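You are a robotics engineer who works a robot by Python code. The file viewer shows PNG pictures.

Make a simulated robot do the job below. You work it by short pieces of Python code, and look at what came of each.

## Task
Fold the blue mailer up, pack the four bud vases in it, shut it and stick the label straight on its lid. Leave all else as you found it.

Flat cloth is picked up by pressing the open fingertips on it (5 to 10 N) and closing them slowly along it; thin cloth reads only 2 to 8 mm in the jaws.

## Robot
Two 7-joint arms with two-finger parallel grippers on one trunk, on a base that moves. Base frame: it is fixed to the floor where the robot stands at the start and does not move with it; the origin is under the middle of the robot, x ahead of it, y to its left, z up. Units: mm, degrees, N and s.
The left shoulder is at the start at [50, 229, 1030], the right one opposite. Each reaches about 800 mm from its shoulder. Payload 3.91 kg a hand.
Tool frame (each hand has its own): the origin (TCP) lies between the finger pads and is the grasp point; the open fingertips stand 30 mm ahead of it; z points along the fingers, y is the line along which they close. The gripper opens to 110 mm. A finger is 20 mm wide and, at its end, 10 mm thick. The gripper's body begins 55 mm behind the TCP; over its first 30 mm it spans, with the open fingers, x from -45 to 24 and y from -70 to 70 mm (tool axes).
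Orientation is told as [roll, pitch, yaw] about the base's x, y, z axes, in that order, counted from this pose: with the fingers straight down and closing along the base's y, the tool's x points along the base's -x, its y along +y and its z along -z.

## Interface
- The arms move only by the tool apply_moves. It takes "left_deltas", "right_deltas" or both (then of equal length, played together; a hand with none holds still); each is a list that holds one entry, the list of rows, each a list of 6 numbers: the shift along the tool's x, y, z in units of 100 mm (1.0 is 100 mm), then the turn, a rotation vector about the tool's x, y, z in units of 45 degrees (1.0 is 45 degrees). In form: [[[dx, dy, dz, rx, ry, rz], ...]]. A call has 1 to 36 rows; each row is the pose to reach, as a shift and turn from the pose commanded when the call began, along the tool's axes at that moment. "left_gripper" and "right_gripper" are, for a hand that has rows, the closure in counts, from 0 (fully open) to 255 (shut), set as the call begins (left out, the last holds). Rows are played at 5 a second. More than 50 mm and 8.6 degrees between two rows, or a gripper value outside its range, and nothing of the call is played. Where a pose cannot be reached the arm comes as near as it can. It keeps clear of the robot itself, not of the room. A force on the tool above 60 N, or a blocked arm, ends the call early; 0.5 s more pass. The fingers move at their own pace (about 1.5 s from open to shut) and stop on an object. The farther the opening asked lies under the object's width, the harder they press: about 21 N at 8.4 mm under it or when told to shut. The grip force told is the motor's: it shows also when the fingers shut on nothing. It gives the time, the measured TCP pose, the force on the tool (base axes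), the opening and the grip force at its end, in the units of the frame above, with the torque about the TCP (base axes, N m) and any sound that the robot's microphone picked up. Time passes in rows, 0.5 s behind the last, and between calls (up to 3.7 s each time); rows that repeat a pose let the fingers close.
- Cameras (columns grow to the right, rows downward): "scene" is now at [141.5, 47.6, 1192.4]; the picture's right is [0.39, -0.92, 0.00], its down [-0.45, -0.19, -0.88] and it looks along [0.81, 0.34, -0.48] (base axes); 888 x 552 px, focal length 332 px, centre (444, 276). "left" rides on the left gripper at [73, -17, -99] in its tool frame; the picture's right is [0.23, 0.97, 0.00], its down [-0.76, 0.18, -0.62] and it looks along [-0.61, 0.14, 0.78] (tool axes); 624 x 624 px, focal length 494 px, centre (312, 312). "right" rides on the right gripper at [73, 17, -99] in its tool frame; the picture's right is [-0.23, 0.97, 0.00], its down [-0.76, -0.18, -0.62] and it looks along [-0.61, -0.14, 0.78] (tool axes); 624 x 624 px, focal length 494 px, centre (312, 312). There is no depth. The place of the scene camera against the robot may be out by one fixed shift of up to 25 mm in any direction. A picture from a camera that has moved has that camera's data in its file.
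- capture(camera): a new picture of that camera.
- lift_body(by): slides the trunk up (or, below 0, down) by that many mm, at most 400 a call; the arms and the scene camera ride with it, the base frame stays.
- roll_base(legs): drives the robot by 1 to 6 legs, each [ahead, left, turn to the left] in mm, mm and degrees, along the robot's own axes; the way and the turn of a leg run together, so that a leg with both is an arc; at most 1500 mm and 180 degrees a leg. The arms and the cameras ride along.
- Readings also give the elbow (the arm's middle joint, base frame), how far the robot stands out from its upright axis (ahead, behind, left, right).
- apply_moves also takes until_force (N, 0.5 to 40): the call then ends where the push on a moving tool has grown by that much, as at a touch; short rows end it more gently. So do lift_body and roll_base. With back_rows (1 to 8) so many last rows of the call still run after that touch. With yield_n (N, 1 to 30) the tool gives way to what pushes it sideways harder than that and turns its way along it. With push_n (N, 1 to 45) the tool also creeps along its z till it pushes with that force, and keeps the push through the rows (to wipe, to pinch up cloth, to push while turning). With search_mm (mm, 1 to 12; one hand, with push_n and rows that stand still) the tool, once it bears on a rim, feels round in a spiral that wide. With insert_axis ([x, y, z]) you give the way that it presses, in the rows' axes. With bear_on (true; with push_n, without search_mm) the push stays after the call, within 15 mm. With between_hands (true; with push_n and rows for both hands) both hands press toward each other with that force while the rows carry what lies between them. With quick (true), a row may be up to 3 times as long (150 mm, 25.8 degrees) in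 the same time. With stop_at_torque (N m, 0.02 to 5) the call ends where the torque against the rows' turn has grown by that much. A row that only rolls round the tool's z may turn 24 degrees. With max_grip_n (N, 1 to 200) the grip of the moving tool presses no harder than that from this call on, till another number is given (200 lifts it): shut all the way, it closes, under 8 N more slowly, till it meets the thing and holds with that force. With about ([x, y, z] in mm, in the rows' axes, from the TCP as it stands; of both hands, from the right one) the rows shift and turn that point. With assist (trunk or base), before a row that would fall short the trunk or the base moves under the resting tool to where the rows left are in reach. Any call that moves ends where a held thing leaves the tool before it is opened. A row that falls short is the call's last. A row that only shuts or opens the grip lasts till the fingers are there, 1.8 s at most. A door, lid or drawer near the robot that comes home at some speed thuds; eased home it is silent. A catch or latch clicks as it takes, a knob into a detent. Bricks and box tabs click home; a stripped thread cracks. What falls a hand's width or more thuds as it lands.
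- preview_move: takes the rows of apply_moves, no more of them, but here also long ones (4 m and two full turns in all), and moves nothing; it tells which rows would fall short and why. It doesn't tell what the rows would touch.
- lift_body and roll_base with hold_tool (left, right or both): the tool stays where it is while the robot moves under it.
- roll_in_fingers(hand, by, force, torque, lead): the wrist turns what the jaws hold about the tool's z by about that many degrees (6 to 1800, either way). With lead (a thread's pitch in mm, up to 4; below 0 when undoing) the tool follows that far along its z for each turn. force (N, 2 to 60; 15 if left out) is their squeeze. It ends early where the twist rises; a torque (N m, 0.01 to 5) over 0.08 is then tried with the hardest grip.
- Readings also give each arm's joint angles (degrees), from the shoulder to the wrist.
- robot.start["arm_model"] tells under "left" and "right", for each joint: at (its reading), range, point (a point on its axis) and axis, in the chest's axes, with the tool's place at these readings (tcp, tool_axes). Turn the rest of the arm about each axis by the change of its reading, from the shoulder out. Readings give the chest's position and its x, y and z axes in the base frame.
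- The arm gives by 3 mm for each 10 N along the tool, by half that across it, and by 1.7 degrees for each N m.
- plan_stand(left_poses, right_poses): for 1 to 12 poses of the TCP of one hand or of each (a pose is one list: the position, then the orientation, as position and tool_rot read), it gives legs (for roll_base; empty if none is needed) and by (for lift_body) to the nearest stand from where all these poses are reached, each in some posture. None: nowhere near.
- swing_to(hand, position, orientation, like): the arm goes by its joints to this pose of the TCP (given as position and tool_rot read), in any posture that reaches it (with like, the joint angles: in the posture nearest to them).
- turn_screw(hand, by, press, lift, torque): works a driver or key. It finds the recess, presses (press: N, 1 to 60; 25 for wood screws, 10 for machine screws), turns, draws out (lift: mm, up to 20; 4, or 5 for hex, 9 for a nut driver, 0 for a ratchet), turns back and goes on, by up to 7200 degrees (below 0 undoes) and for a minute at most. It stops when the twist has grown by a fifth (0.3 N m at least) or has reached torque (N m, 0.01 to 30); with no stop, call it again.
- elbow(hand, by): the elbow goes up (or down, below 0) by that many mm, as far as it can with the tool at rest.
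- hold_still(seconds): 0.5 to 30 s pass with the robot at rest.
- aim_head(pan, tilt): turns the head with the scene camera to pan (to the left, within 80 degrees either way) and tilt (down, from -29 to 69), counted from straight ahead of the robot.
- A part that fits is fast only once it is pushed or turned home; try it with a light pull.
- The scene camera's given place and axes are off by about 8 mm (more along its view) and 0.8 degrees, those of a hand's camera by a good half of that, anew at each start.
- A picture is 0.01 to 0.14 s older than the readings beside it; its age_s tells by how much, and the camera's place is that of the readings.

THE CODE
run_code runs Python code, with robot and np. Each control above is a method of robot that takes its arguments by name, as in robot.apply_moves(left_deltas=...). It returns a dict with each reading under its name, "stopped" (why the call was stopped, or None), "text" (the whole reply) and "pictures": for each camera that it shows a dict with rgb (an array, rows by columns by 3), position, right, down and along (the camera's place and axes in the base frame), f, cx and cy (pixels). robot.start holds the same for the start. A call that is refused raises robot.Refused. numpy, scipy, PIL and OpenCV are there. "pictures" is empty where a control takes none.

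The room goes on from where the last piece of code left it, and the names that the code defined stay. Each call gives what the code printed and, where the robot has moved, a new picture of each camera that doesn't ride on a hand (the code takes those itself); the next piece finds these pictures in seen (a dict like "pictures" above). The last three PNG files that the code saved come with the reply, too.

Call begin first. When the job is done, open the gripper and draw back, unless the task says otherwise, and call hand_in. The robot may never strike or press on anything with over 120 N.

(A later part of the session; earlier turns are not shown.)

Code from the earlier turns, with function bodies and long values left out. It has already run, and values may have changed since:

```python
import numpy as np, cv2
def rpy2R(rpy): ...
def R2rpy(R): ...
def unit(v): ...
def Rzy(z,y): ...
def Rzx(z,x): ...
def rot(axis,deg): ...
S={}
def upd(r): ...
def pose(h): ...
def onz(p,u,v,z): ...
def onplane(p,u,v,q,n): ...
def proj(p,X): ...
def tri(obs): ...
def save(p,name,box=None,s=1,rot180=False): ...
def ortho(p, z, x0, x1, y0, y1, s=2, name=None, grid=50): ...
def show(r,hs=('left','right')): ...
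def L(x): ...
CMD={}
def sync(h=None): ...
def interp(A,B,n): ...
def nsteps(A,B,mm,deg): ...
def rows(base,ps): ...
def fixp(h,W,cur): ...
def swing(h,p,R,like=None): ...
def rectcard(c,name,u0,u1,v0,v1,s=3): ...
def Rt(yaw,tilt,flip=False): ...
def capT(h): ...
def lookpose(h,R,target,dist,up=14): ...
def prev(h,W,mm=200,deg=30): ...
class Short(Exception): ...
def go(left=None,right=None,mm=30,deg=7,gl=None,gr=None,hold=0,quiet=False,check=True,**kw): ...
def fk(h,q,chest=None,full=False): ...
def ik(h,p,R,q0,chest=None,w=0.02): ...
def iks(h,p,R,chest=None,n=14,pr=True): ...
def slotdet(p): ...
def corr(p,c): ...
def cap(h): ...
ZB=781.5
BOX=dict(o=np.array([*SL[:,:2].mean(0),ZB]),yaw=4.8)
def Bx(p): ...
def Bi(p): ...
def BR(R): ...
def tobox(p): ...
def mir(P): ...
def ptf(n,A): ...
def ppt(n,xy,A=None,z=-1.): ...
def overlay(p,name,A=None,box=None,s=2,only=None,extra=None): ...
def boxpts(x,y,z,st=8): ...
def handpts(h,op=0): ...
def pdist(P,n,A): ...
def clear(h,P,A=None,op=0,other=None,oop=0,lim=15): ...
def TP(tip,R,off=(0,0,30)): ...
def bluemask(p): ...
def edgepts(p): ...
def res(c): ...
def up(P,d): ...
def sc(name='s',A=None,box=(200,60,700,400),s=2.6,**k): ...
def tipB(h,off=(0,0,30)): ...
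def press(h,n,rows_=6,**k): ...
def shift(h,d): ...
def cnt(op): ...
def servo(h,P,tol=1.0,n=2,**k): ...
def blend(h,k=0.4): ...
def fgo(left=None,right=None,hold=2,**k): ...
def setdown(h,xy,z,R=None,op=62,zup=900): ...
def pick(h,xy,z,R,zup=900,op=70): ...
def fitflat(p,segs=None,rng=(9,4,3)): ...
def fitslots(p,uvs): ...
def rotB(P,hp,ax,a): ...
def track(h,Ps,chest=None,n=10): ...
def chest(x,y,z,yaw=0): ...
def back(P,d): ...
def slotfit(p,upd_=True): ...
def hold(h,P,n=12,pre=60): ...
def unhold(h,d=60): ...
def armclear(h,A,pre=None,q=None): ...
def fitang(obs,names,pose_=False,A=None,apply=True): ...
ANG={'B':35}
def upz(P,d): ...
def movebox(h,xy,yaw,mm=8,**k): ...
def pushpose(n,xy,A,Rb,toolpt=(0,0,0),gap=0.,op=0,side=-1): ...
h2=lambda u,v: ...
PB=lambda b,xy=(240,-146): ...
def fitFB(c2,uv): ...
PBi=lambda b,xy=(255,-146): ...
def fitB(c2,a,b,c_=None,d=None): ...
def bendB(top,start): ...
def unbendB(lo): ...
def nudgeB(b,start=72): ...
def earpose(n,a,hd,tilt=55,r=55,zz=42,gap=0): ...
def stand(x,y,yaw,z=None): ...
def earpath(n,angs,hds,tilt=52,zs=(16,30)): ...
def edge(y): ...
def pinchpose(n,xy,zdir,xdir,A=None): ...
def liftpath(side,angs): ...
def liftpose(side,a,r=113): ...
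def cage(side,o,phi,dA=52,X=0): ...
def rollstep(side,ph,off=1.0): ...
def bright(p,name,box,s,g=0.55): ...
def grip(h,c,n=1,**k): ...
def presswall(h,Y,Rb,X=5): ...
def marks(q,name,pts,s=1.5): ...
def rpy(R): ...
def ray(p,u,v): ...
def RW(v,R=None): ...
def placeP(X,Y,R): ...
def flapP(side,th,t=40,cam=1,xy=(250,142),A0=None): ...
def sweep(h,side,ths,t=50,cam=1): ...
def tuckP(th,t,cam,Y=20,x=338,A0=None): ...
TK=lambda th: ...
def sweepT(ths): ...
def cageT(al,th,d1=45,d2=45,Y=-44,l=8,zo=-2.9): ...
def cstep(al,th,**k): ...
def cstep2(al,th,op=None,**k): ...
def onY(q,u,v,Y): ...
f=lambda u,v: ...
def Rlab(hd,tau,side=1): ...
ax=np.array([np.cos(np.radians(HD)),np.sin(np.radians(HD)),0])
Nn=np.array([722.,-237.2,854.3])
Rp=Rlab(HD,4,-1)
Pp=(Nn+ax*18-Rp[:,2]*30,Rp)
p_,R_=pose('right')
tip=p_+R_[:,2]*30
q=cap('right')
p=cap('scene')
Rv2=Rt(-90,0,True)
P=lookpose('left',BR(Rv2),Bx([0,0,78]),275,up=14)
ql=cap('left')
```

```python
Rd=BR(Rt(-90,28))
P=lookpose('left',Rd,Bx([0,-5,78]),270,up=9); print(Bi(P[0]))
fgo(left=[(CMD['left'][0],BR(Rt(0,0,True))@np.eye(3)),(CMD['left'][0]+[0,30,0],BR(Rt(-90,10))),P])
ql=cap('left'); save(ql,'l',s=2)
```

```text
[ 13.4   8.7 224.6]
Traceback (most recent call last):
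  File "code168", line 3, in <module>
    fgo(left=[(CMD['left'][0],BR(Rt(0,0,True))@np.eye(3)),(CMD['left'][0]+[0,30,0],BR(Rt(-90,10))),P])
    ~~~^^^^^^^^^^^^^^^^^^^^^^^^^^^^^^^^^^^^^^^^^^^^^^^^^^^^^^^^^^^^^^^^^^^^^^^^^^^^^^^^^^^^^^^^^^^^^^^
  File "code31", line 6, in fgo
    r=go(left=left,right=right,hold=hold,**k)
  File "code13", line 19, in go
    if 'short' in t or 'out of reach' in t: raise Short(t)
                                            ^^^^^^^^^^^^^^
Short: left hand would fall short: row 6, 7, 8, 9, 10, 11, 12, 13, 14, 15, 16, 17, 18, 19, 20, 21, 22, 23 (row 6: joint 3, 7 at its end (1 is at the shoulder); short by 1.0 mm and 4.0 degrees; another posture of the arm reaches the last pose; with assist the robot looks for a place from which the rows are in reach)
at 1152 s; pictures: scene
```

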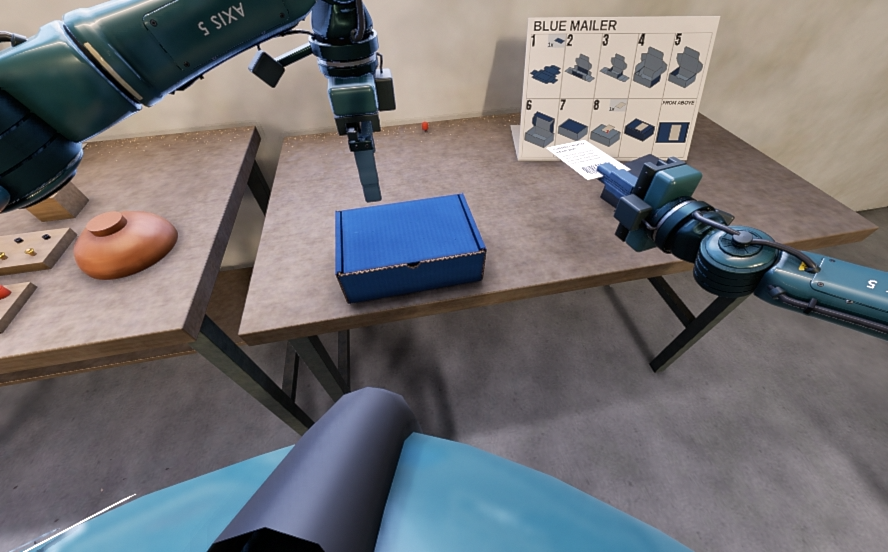

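```python
P=lookpose('left',Rd,Bx([0,-5,78]),290,up=12); print(Bi(P[0]))
fgo(left=[(CMD['left'][0],BR(Rt(0,0))),(CMD['left'][0]+[0,0,0],BR(Rt(-90,10))),P])
ql=cap('left'); save(ql,'l',s=2)
```

```text
[ 12.6  23.3 244.6]
t 1158.5 stopped: None
  left [731.9, 328.7, 1026.6] [0.2, 28.0, 91.3] F [0.2, -0.3, -0.1] open 109.7 0.2 q [83.8, 28.1, -66.8, 76.8, -85.4, 84.5, -31.2]
at 1159 s; pictures: scene, l.png
```

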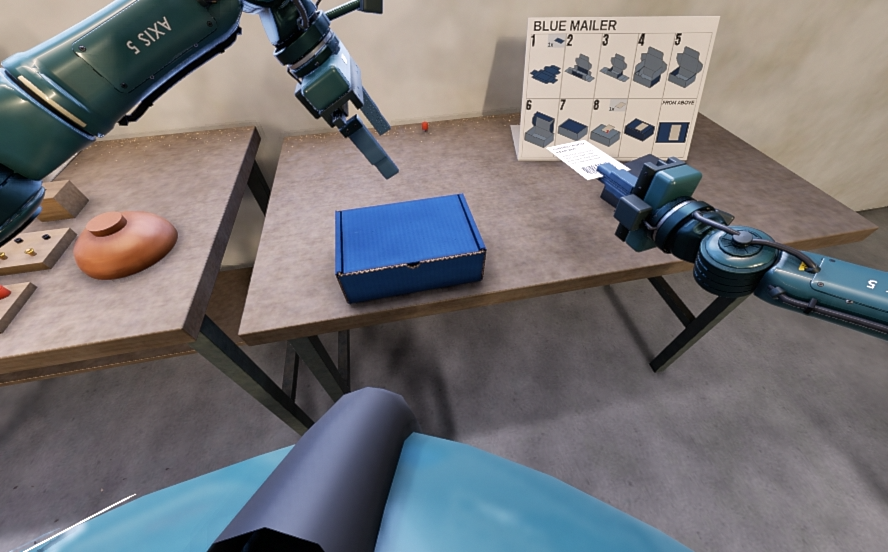

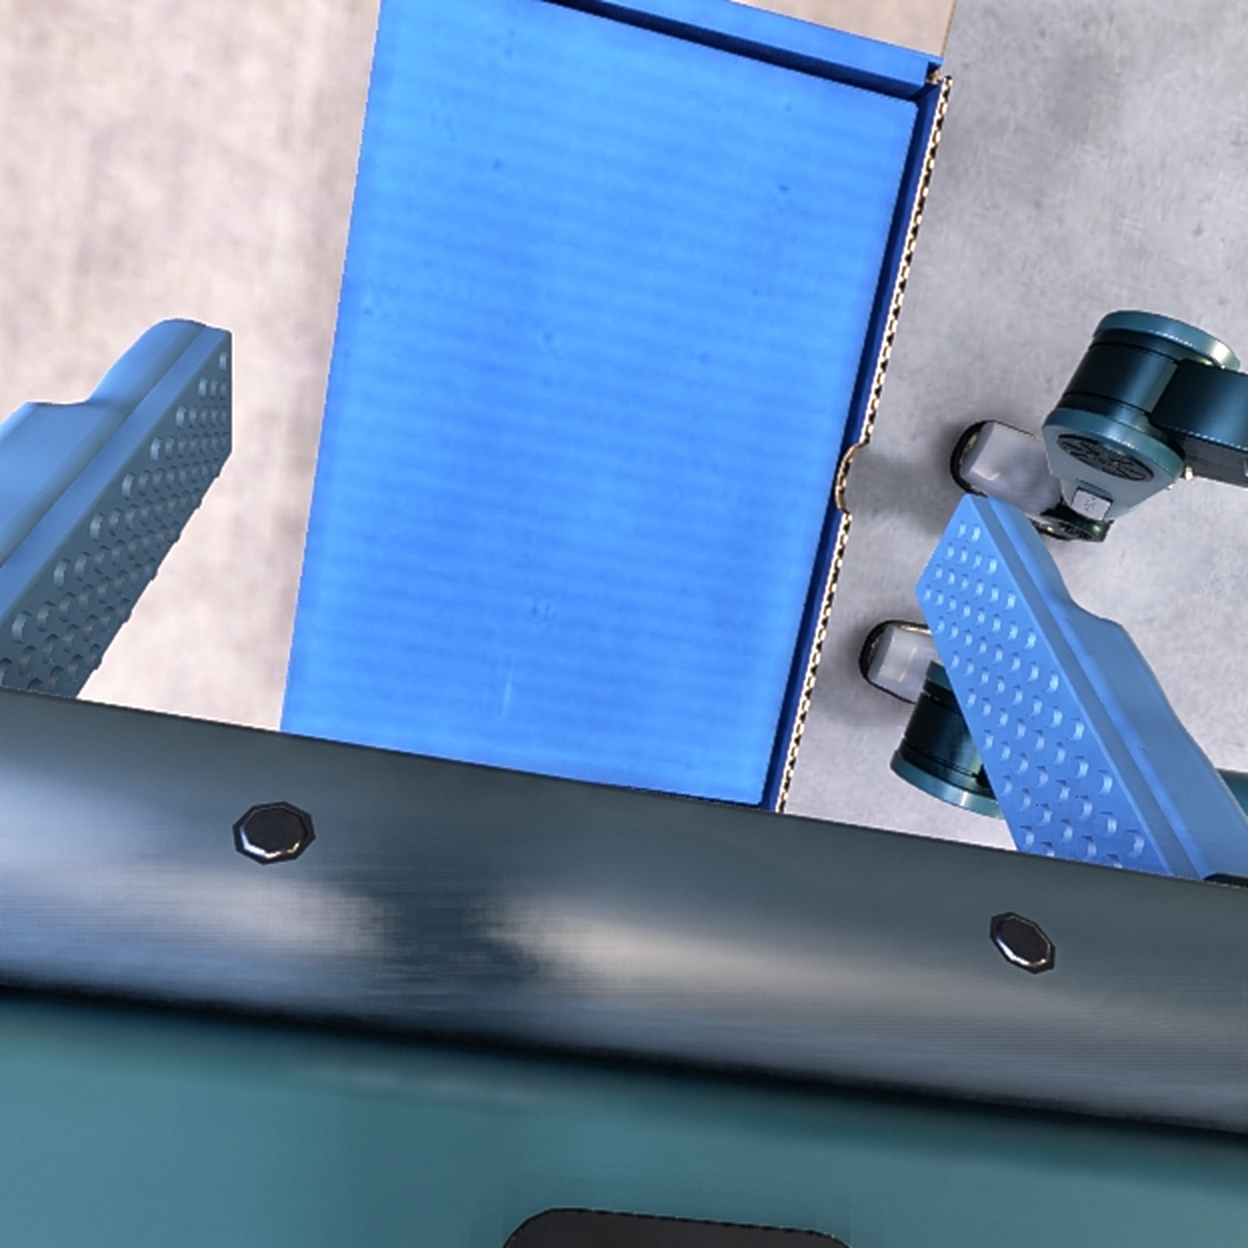

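```python
g=lambda u,v,z:onz(ql,*h2(u,v),ZB+z)
b1,b2=g(380,0,80),g(281.5,730,80); f1,f2=g(917,103,75.5),g(763,800,75.5); nt=(g(868,443,78)+g(846,514,78))/2; r1=g(545,0,79)
yw=lambda a,b:np.degrees(np.arctan2((b-a)[1],(b-a)[0]))
print('yaws',yw(b1,b2)-90,yw(f1,f2)-90,yw(f1,r1))
print([Bi(x) for x in (b1,b2,f1,f2,nt,r1)])
```

```text
yaws 2.466818794818181 2.721288971886537 2.1542633592777567
[array([ 81.5, -95. ,  80. ]), array([ 77.9, 106.8,  80. ]), array([ -68.5, -107.4,   75.5]), array([-73.3, 105.7,  75.5]), array([-77.2,  -0.4,  78. ]), array([  39.6, -106. ,   79. ])]
at 1159 s; pictures: none, as the robot has not moved
```

```python
BOX['o']=Bx([2,-0.4,0]); BOX['yaw']=2.55
LAB=dict(dx=0,dy=0,dyaw=0)
def labP(zf,tau=9.5):
    R=Rlab(BOX['yaw']+LAB['dyaw'],tau,-1); far=Bx([59+LAB['dx'],-19+1+LAB['dy'],zf]); return (far-R[:,2]*(96.6+30),R)
P=labP(104); print(P[0],clear('right',labP(78.5),op=6,other=CMD['left'],oop=110,lim=20))
W=[(np.array([640,120,945.]),Rlab(5,9.5,-1)),up(P,35),P]
print(prev('right',W+[labP(78)])['text'])
fgo(right=W,mm=20); print(S['right_elbow'])
ql=cap('left'); save(ql,'l',s=2)
q=cap('right'); save(q,'r',s=1.5)
```

```text
[656.  283.7 906.4] {'f:F': 6.0, 'f:lid': 7.8, 'f:T': 8.6, 'zf': 80.8, 'zb': 39.0, 'hands': 66.0}
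every row is in reach
every row is in reach
t 1162.6 stopped: None
  right [656.7, 283.2, 908.2] [-80.8, -0.1, 92.8] F [0.5, 0.0, -0.7] open 0.0 19.6 q [51.6, 20.8, -86.8, 110.2, -27.3, -75.5, -4.4]
[390.2, -18.2, 938.5]
at 1163 s; pictures: scene, l.png, r.png
```

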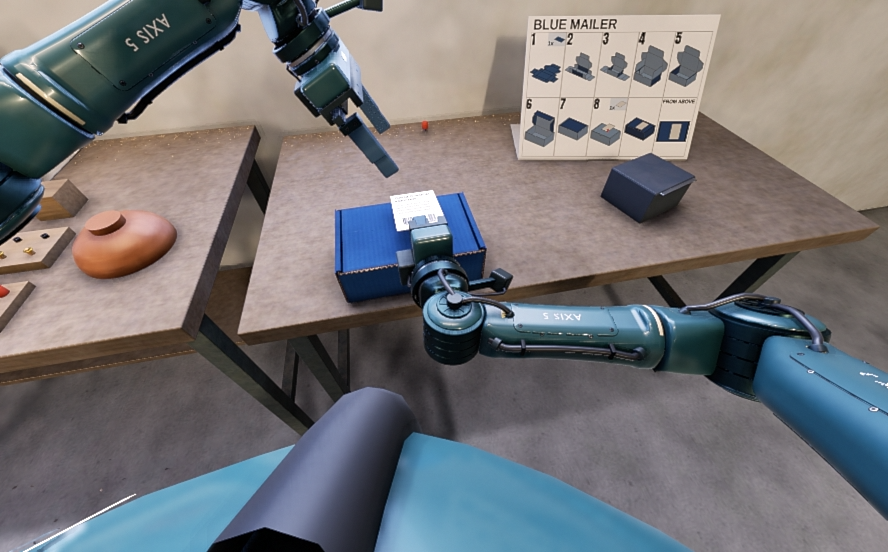

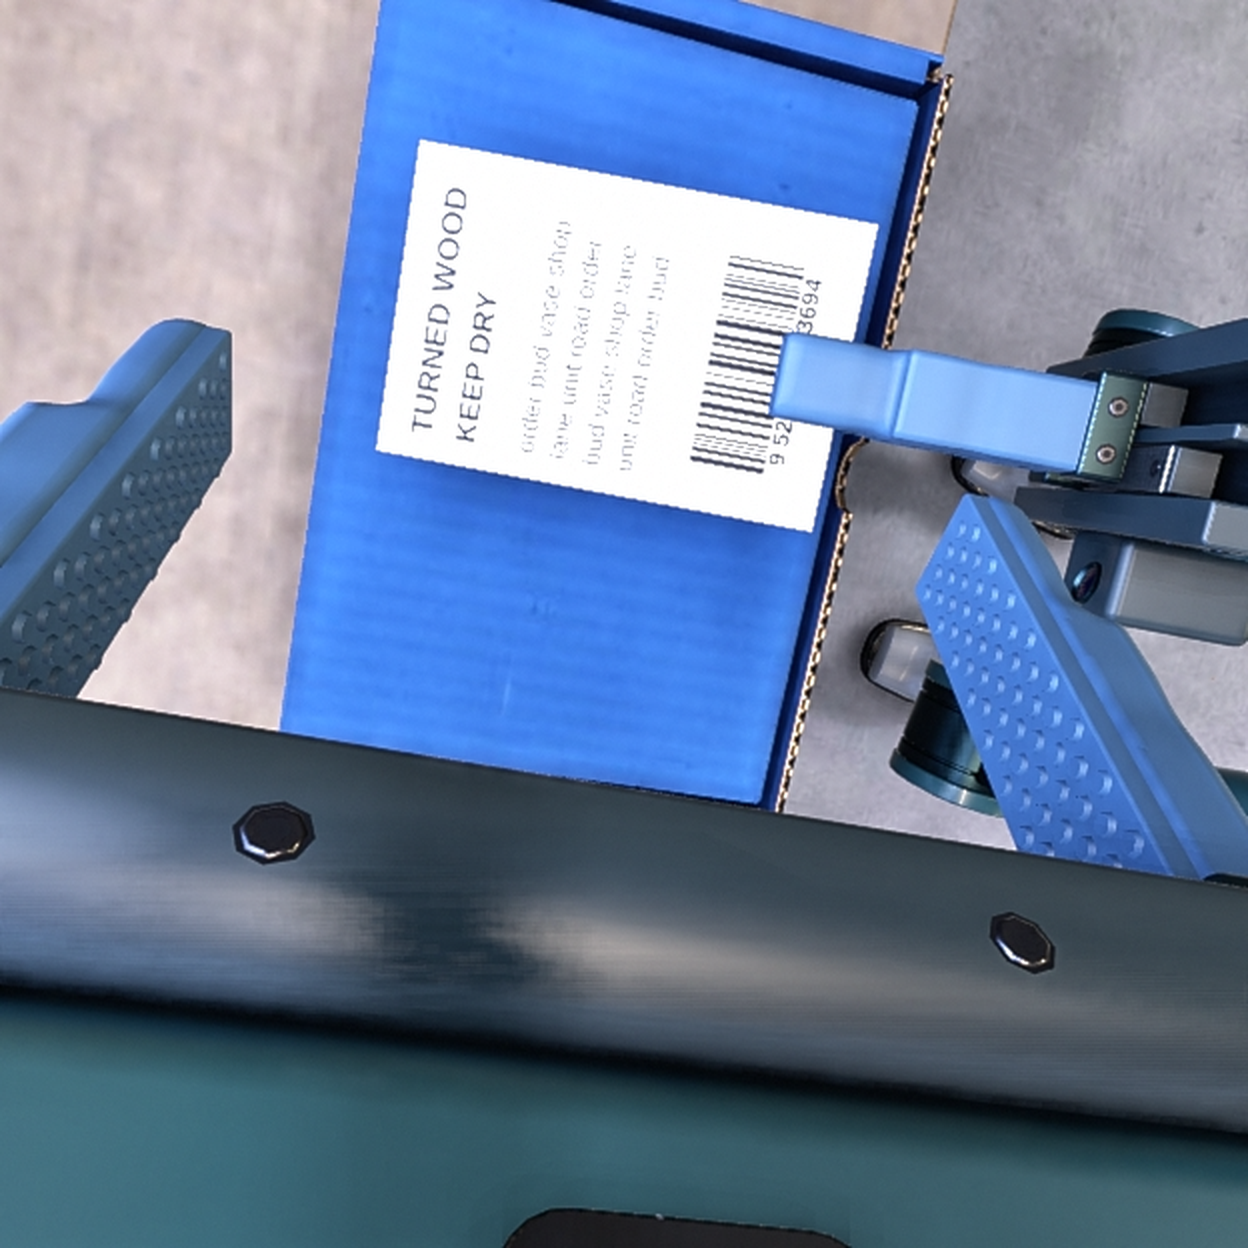

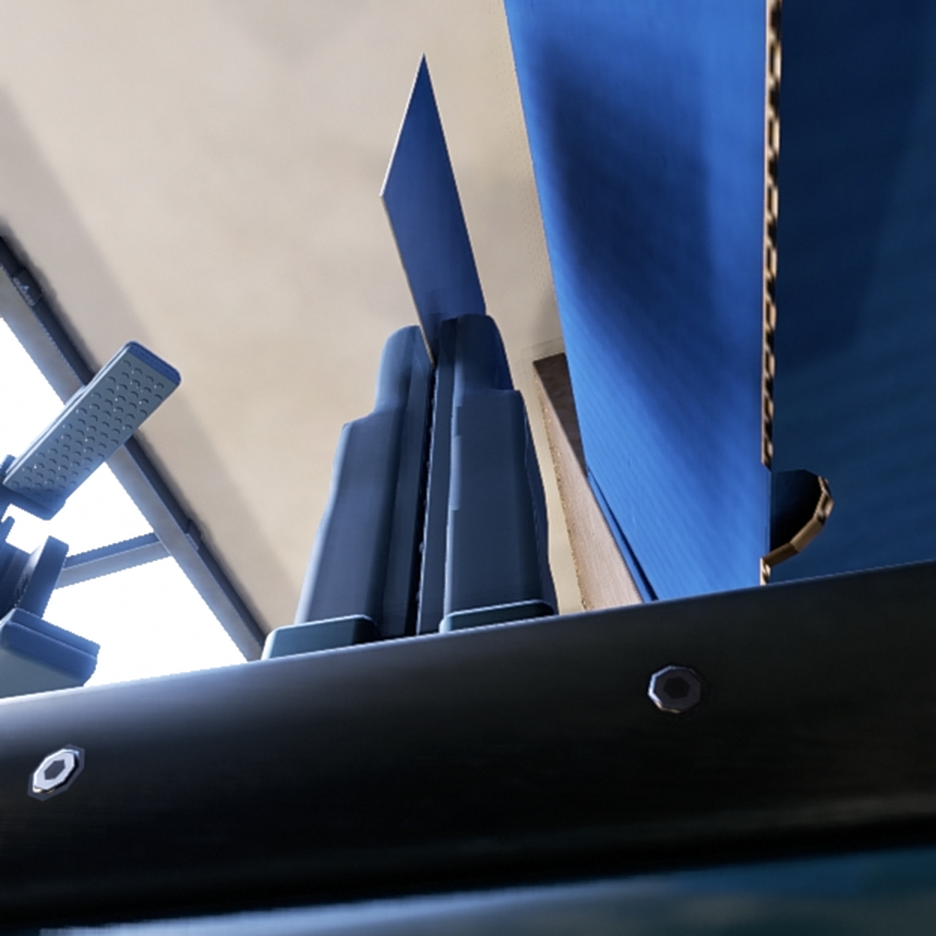

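```python
from scipy.ndimage import map_coordinates
def edgefit(p,a,b,ch=0,w=4,segs=((0.06,0.94),),n=40):
    im=p['rgb'][:,:,ch].astype(float); a=np.array(a,float); b=np.array(b,float); d=unit(b-a); nn=np.array([-d[1],d[0]]); pts=[]
    for s0,s1 in segs:
        for t in np.linspace(s0,s1,n):
            c=a+(b-a)*t; s=np.arange(-w,w+.01,0.1); v=map_coordinates(im,[c[1]+s*nn[1],c[0]+s*nn[0]],order=1); gr=np.abs(np.gradient(v)); gr=np.maximum(gr-0.4*gr.max(),0)
            pts.append(c+nn*(s*gr).sum()/gr.sum())
    pts=np.array(pts)
    for it in range(2):
        m=pts.mean(0); d=np.linalg.svd(pts-m)[2][0]; e=(pts-m)@np.array([-d[1],d[0]]); pts=pts[np.abs(e)<max(0.4,2*e.std())]
    return m,d
def isect(L1,L2):
    t=np.linalg.solve(np.array([L1[1],-L2[1]]).T,L2[0]-L1[0]); return L1[0]+L1[1]*t[0]
def labcorners(p,c,gap=True):
    FR,FL,NL,NR=[np.array(h2(*k)) for k in c]
    Lf=edgefit(p,FR,FL); Ll=edgefit(p,FL,NL); Lr=edgefit(p,FR,NR); Ln=edgefit(p,NR,NL,segs=((0.05,0.3),(0.75,0.95)) if gap else ((0.06,0.94),))
    return [isect(Lf,Lr),isect(Lf,Ll),isect(Ln,Ll),isect(Ln,Lr)]
def onpl(p,uv,p0,n):
    o,d=ray(p,*uv); return o+d*((p0-o)@n)/(d@n)
def labmeas(p,c):
    C=labcorners(p,c); pr,Rr_=pose('right'); X=np.array([Bi(onpl(p,k,pr,Rr_[:,1])) for k in C]); print(X)
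    print('size',np.linalg.norm(X[0]-X[1]),np.linalg.norm(X[3]-X[2]),np.linalg.norm(X[0]-X[3]),np.linalg.norm(X[1]-X[2]))
    print('yaw',yw(X[3],X[0]),yw(X[2],X[1]),yw(X[0],X[1])-90,yw(X[3],X[2])-90,'far mid',(X[0]+X[1])/2); return X
def lidmeas(p,E):
    for nm,(a,b,z,off) in E.items():
        m,d=edgefit(p,h2(*a),h2(*b),ch=2 if nm!='back' else 0); d=d*np.sign(d@(np.array(b)-a)); L=np.linalg.norm(np.array(b)-a)/4
        A_,B_=[Bi(onz(p,*(m+d*s*L),ZB+zz)) for s,zz in zip((-1,1),z)]; print(nm,A_,B_,'yaw',round(yw(A_,B_)-off,2))
X=labmeas(ql,[(420,140),(377,451),(811,532),(878,224)])
lidmeas(ql,dict(back=((380,0),(281.5,730),(80,80),90),front=((826,540),(765,795),(75.5,75.5),90),right=((917,102),(560,3),(75.5,79),0)))
```

```text
[[ 59.5 -59.6 106.5]
 [ 59.3  16.9 106.6]
 [-53.6  16.3 124.9]
 [-53.2 -59.8 124.7]]
size 76.47128997444999 76.12104582893525 114.14999892822624 114.32418207568244
yaw 0.10839557268676187 0.28639909786903284 0.14970185883798592 0.27896880618997955 far mid [ 59.4 -21.3 106.5]
back [ 77.8 -97.2  80. ] [ 78.8 104.5  80. ] yaw -0.3
front [-72.3  21.1  75.5] [-71.9 105.3  75.5] yaw -0.31
right [ -72.5 -107.2   75.5] [  31.6 -107.7   79. ] yaw -0.33
at 1163 s; pictures: none, as the robot has not moved
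```

```python
LAB.update(dyaw=-0.5,dy=2,dx=0)
go(right=[labP(83)],mm=3,hold=3)
ql=cap('left'); save(ql,'l',s=2)
pr,Rr_=pose('right')
c=[np.array(proj(ql,pr+Rr_@np.array([x+1.0,0,z]))).ravel()[:2]*2 for x,z in ((38.2,126.6),(-38.2,126.6),(-38.2,11.8),(38.2,11.8))]; print(c)
X=labmeas(ql,c)
lidmeas(ql,dict(back=((380,0),(281.5,730),(80,80),90),front=((826,540),(765,795),(75.5,75.5),90),right=((917,102),(560,3),(75.5,79),0)))
q=cap('right'); save(q,'r',s=1.5)
```

```text
t 1164.9 stopped: None
  right [654.9, 285.5, 885.3] [-80.4, -0.3, 92.3] F [0.5, -0.2, 0.1] open 0.0 20.1 q [49.6, 19.8, -87.7, 107.4, -29.5, -74.7, -2.5]
[array([431.3, 179.8]), array([388.6, 461.5]), array([788.5, 540.4]), array([850.6, 259.7])]
[[ 58.9 -57.6  82.3]
 [ 59.3  19.1  82.7]
 [-53.8  19.4 101.8]
 [-54.2 -57.1 101.4]]
size 76.70431754915954 76.51220936424944 114.69821317450219 114.76961797701071
yaw -0.26039958401248464 -0.16310564916440404 -0.2918385255487834 -0.2391900797056934 far mid [ 59.1 -19.2  82.5]
back [ 77.7 -97.2  80. ] [ 78.8 104.5  80. ] yaw -0.3
front [-72.3  21.1  75.5] [-72.  105.3  75.5] yaw -0.2
right [ -72.5 -107.2   75.5] [  31.6 -107.8   79. ] yaw -0.32
at 1165 s; pictures: scene, l.png, r.png
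```

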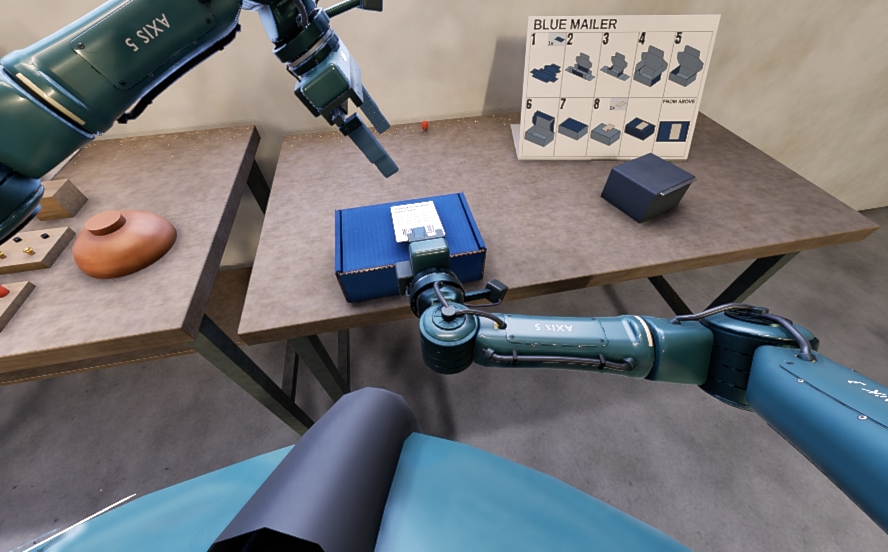

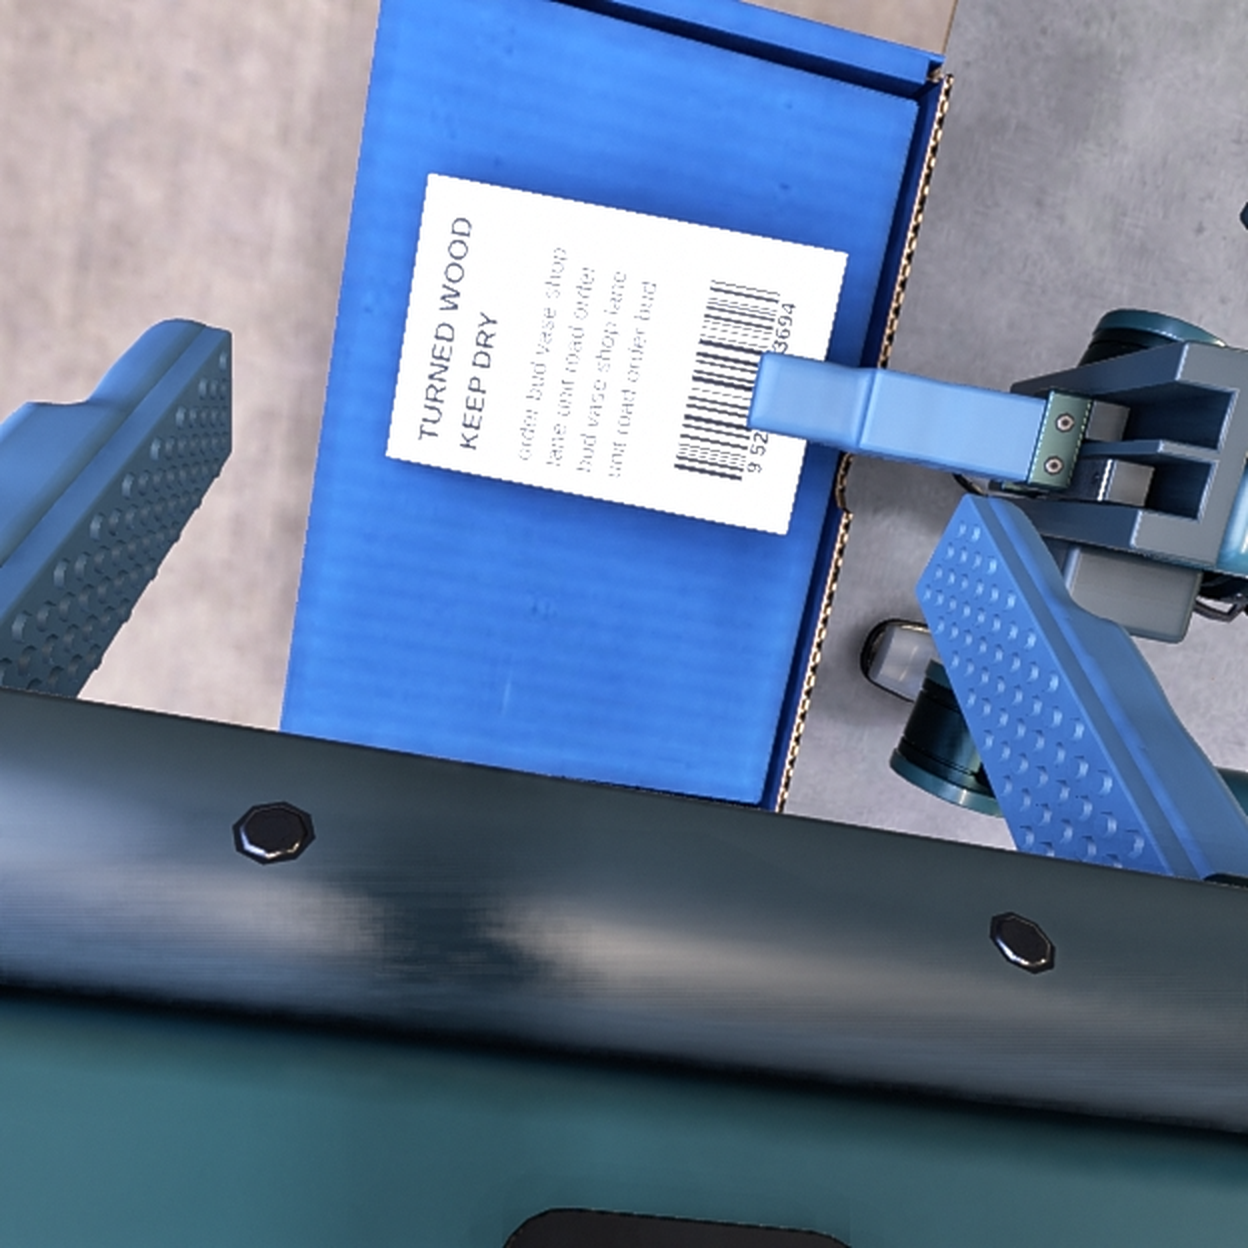

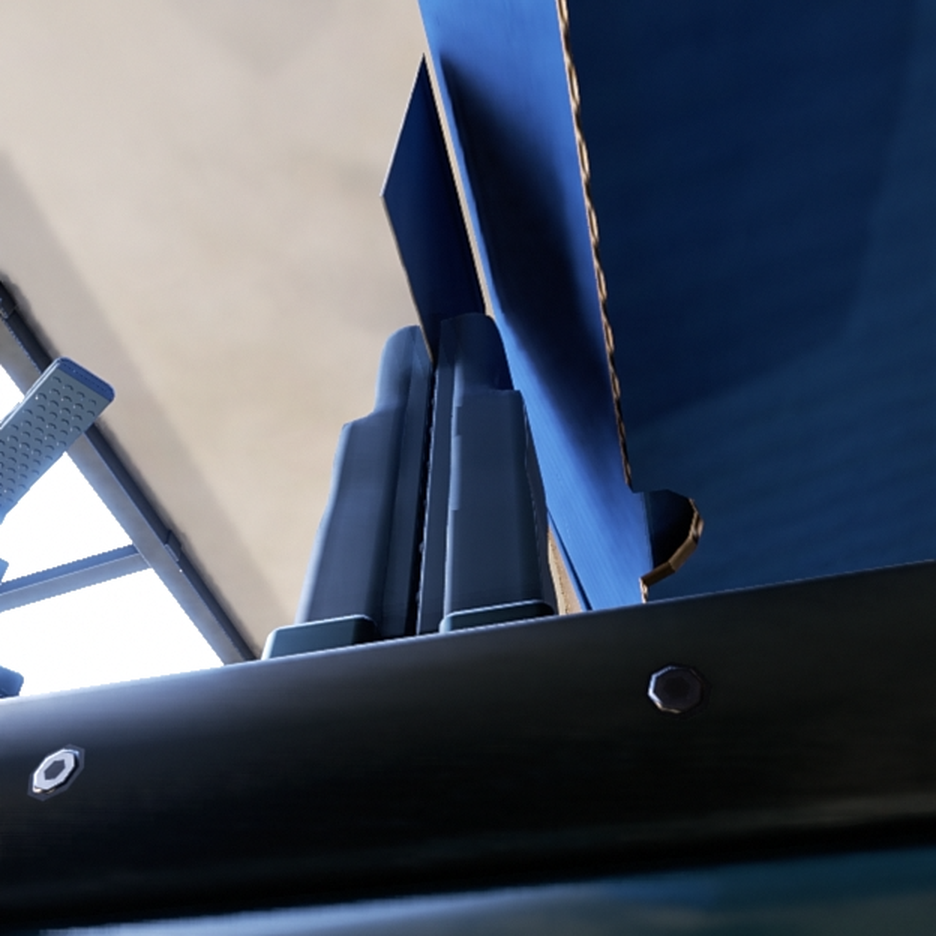

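```python
go(right=[labP(83,8.5)],mm=1,deg=0.5,hold=2,quiet=True)
for zf in (82,81,80,79,78,77):
    r=go(right=[labP(zf,8.5)],mm=1,hold=4,quiet=True)
    pr,Rr_=pose('right'); far=Bi(pr+Rr_[:,2]*126.6)
    print(zf,far,S['right_mean force'],S['right_ft_torque'],r['stopped'])
    if r['stopped'] or abs(S['right_mean force'][2])>0.7 or abs(S['right_ft_torque'][1])>0.12: break
q=cap('right'); save(q,'r',box=(200,0,480,420),s=3)
ql=cap('left'); save(ql,'l',s=1.5)
```

```text
!! err right [-2.3 -2.6  0.9] 0.2
82 [ 56.5 -18.2  82.5] [0.14, 0.16, -0.25] [0.0, 0.01, 0.04] None
81 [ 57.4 -16.1  81.7] [0.03, -0.04, -0.15] [0.0, 0.01, 0.0] None
80 [ 57.3 -17.5  80.5] [-0.18, 0.07, -0.27] [0.02, -0.01, -0.01] None
79 [ 58.3 -17.4  79.6] [0.1, -0.22, 0.48] [-0.02, -0.1, -0.01] None
78 [ 57.1 -17.4  78.3] [-0.13, -0.07, 0.76] [0.04, -0.15, -0.04] None
at 1172 s; pictures: scene, r.png, l.png
```

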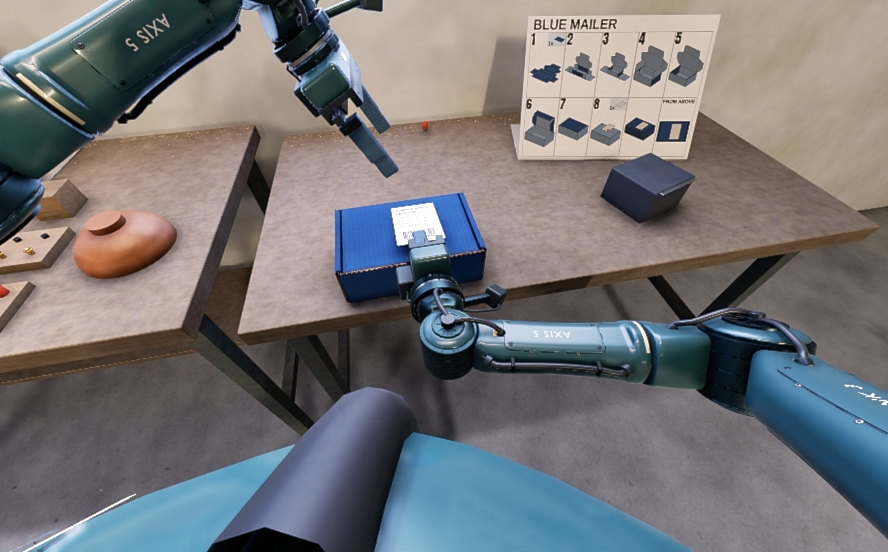

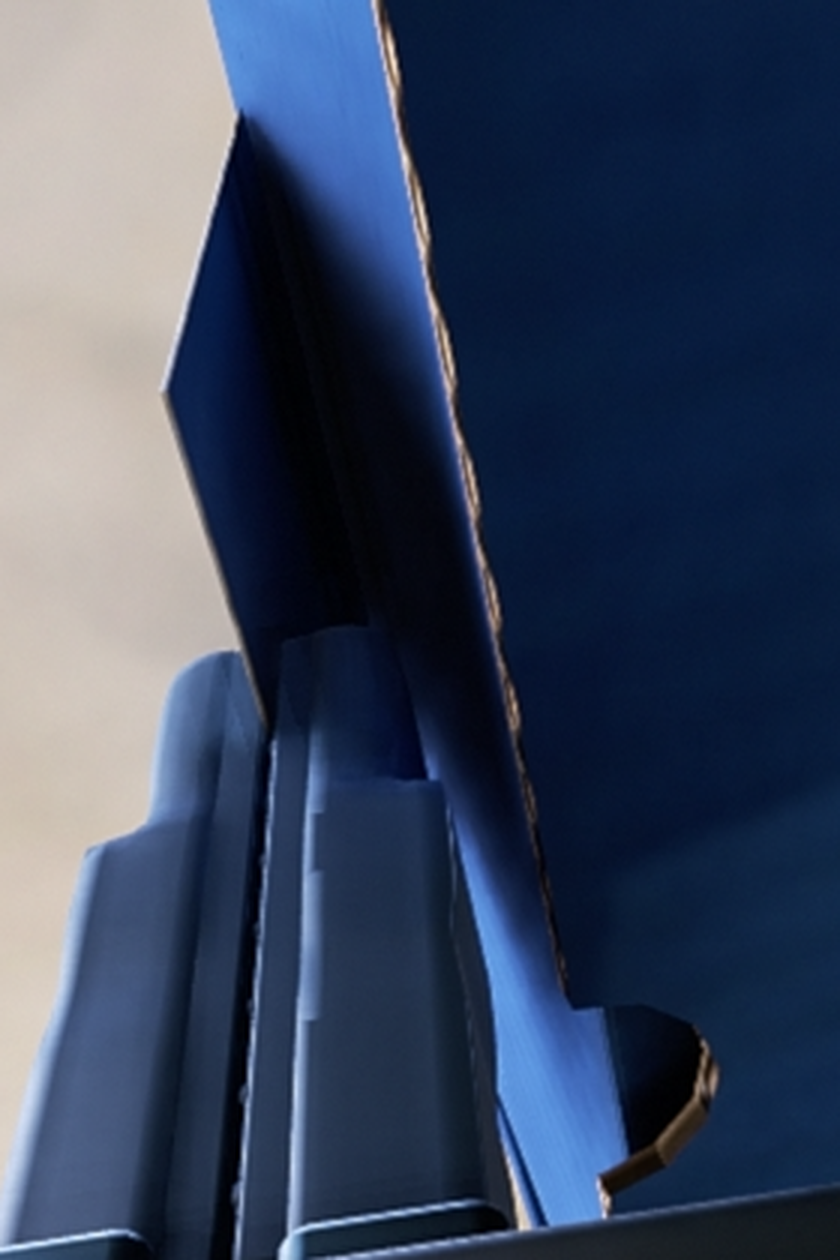

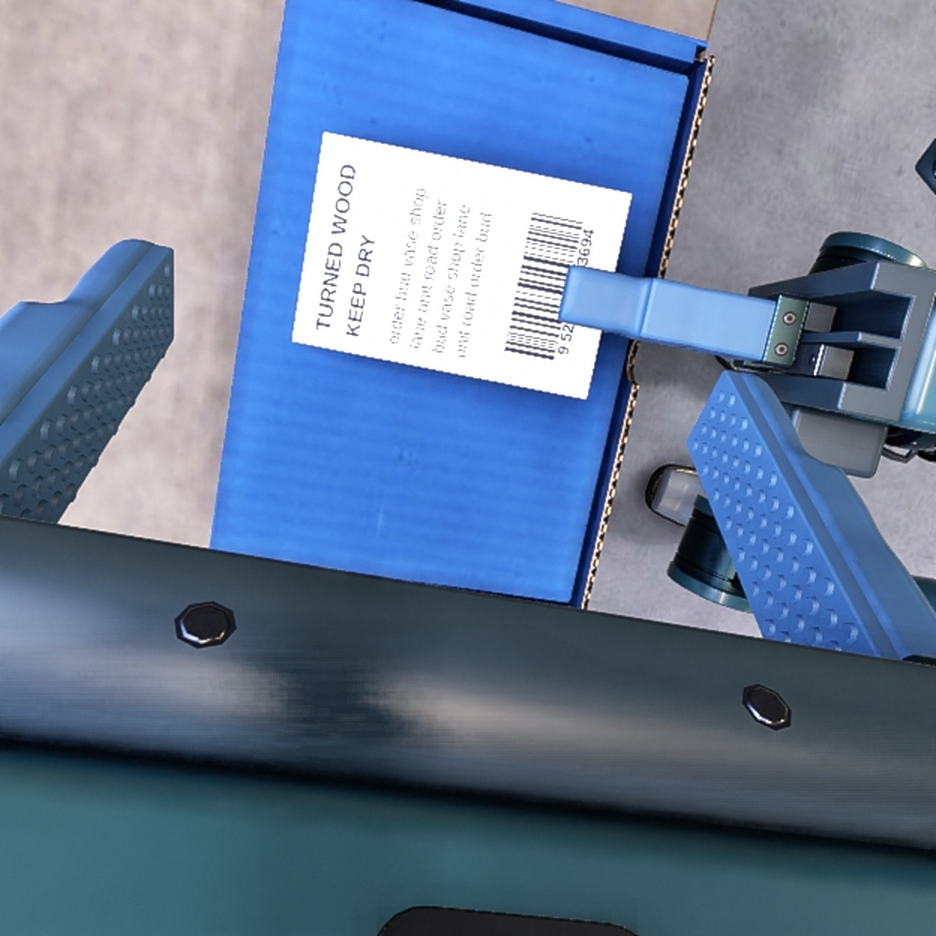

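```python
pr,Rr_=pose('right')
c=[np.array(proj(ql,pr+Rr_@np.array([x+1.5,0,z]))).ravel()[:2]*2 for x,z in ((38.2,127.5),(-38.2,127.5),(-38.2,12.5),(38.2,12.5))]
X=labmeas(ql,c)
Rpr=Rt(-90,10)
PL=TP([56,-22,84],Rpr); print(clear('left',PL,op=0,other=CMD['right'],oop=6,lim=20))
fgo(left=[up(PL,60)],gl=255,quiet=True,max_grip_n=200)
fgo(left=[up(PL,8)],mm=12,hold=4)
r=go(left=[up(PL,-4)],mm=1,until_force=1.5); print(tipB('left'),S['right_force'],S['right_ft_torque'])
q=cap('right'); save(q,'r',box=(200,0,480,420),s=3)
```

```text
[[ 58.6 -58.   78. ]
 [ 59.1  18.9  78. ]
 [-54.6  19.4  95. ]
 [-55.  -57.1  95. ]]
size 76.90151492872079 76.48313385119992 114.89269324023107 114.94524985801841
yaw -0.4717453711839227 -0.2608054330784871 -0.32671045480859107 -0.28754480091785695 far mid [ 58.9 -19.6  78. ]
{'f:lid': 4.9, 'zf': 82.3, 'zb': 160.0, 'hands': 65.0}
t 1175.0 stopped: None
  left [778.3, 289.5, 901.9] [0.1, 9.9, 92.4] F [-0.1, 0.0, 0.3] open 0.0 17.0 q [82.4, 7.4, -79.4, 46.2, -95.7, 84.1, -40.0]
  >> ["stopped in row 12 (left hand): the force on the tool changed by as much as was asked; the commanded pose now lies on the row's line, as far along as the tool got"]
t 1177.9 stopped: stopped in row 12 (left hand): the force on the tool changed by as much as was asked; the commanded pose now lies on the row's line, as far along as the tool got
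  left [776.6, 291.0, 893.7] [0.1, 9.9, 92.4] F [0.0, -0.8, 0.6] open 0.0 16.6 q [81.6, 7.6, -79.7, 46.2, -96.0, 83.3, -40.1]
[ 54.9 -21.3  82.6] [0.4, -0.5, 1.2] [-0.01, -0.1, 0.01]
at 1178 s; pictures: scene, r.png
```

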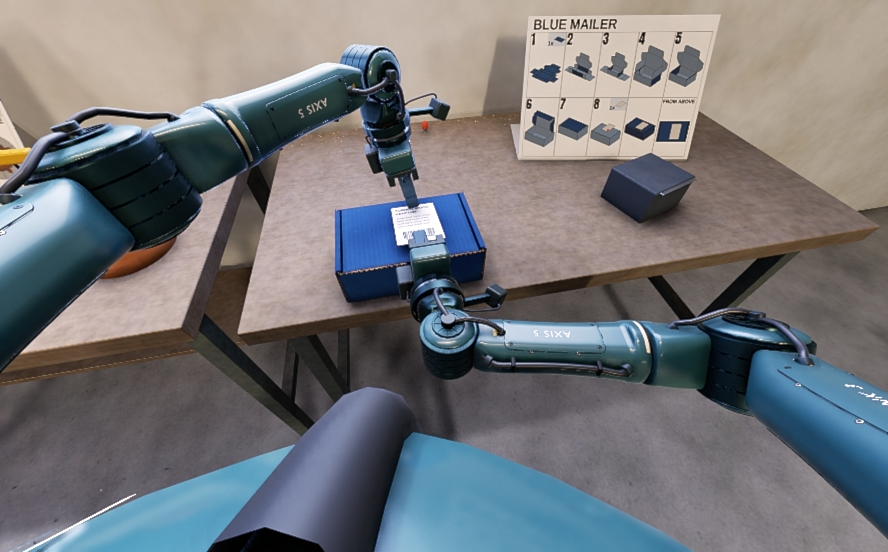

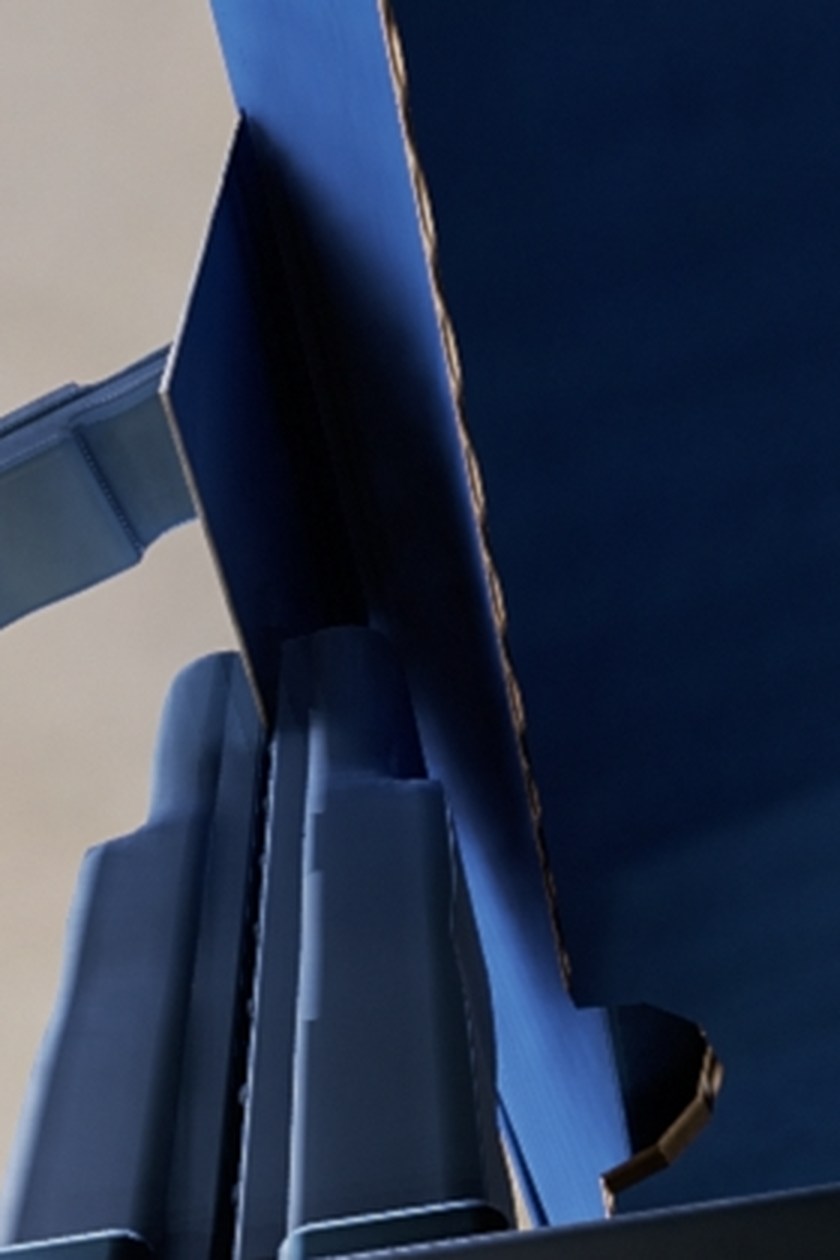

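```python
r=upd(robot.apply_moves(left_deltas=[[[0,0,0,0,0,0]]*6],push_n=3,bear_on=True)); show(r,['left']); print(tipB('left'),[l for l in r['text'].split('\n') if 'heard' in l or 'pressing' in l])
Pr=CMD['right']
go(right=[up(Pr,1.5)],gr=cnt(7),mm=0.5,hold=4)
q=cap('right'); save(q,'r0',box=(200,0,480,420),s=2.5)
Pr=CMD['right']
r=go(right=[back(Pr,10)],mm=2,hold=1,until_force=3)
q=cap('right'); save(q,'r',box=(200,0,480,420),s=2.5)
ql=cap('left'); save(ql,'l',s=1.5); print(S['left_force'])
```

```text
t 1179.3 stopped: None
  left [776.8, 290.0, 892.4] [0.1, 9.9, 92.4] F [0.4, 0.5, 2.8] open 0.0 16.4 q [81.5, 7.6, -79.7, 46.2, -96.0, 83.2, -40.2]
[ 55.  -22.3  81.3] ['left_still pressing with: 3']
t 1181.1 stopped: None
  right [652.9, 284.7, 878.7] [-81.5, 0.0, 92.1] F [-1.2, 0.0, -0.4] open 6.3 0.3 q [48.8, 19.8, -88.4, 106.4, -32.1, -74.3, -1.3]
  !! err right [-2.6 -2.1 -1. ] 0.0
t 1182.6 stopped: None
  right [642.4, 285.1, 882.0] [-81.5, 0.0, 92.1] F [0.1, 0.1, -0.5] open 6.3 0.1 q [48.1, 20.3, -88.6, 108.4, -32.6, -75.7, -1.9]
  !! err right [-3.2 -1.4  0.8] 0.0
[-0.5, 0.6, 4.0]
at 1183 s; pictures: scene, r0.png, r.png, l.png
```

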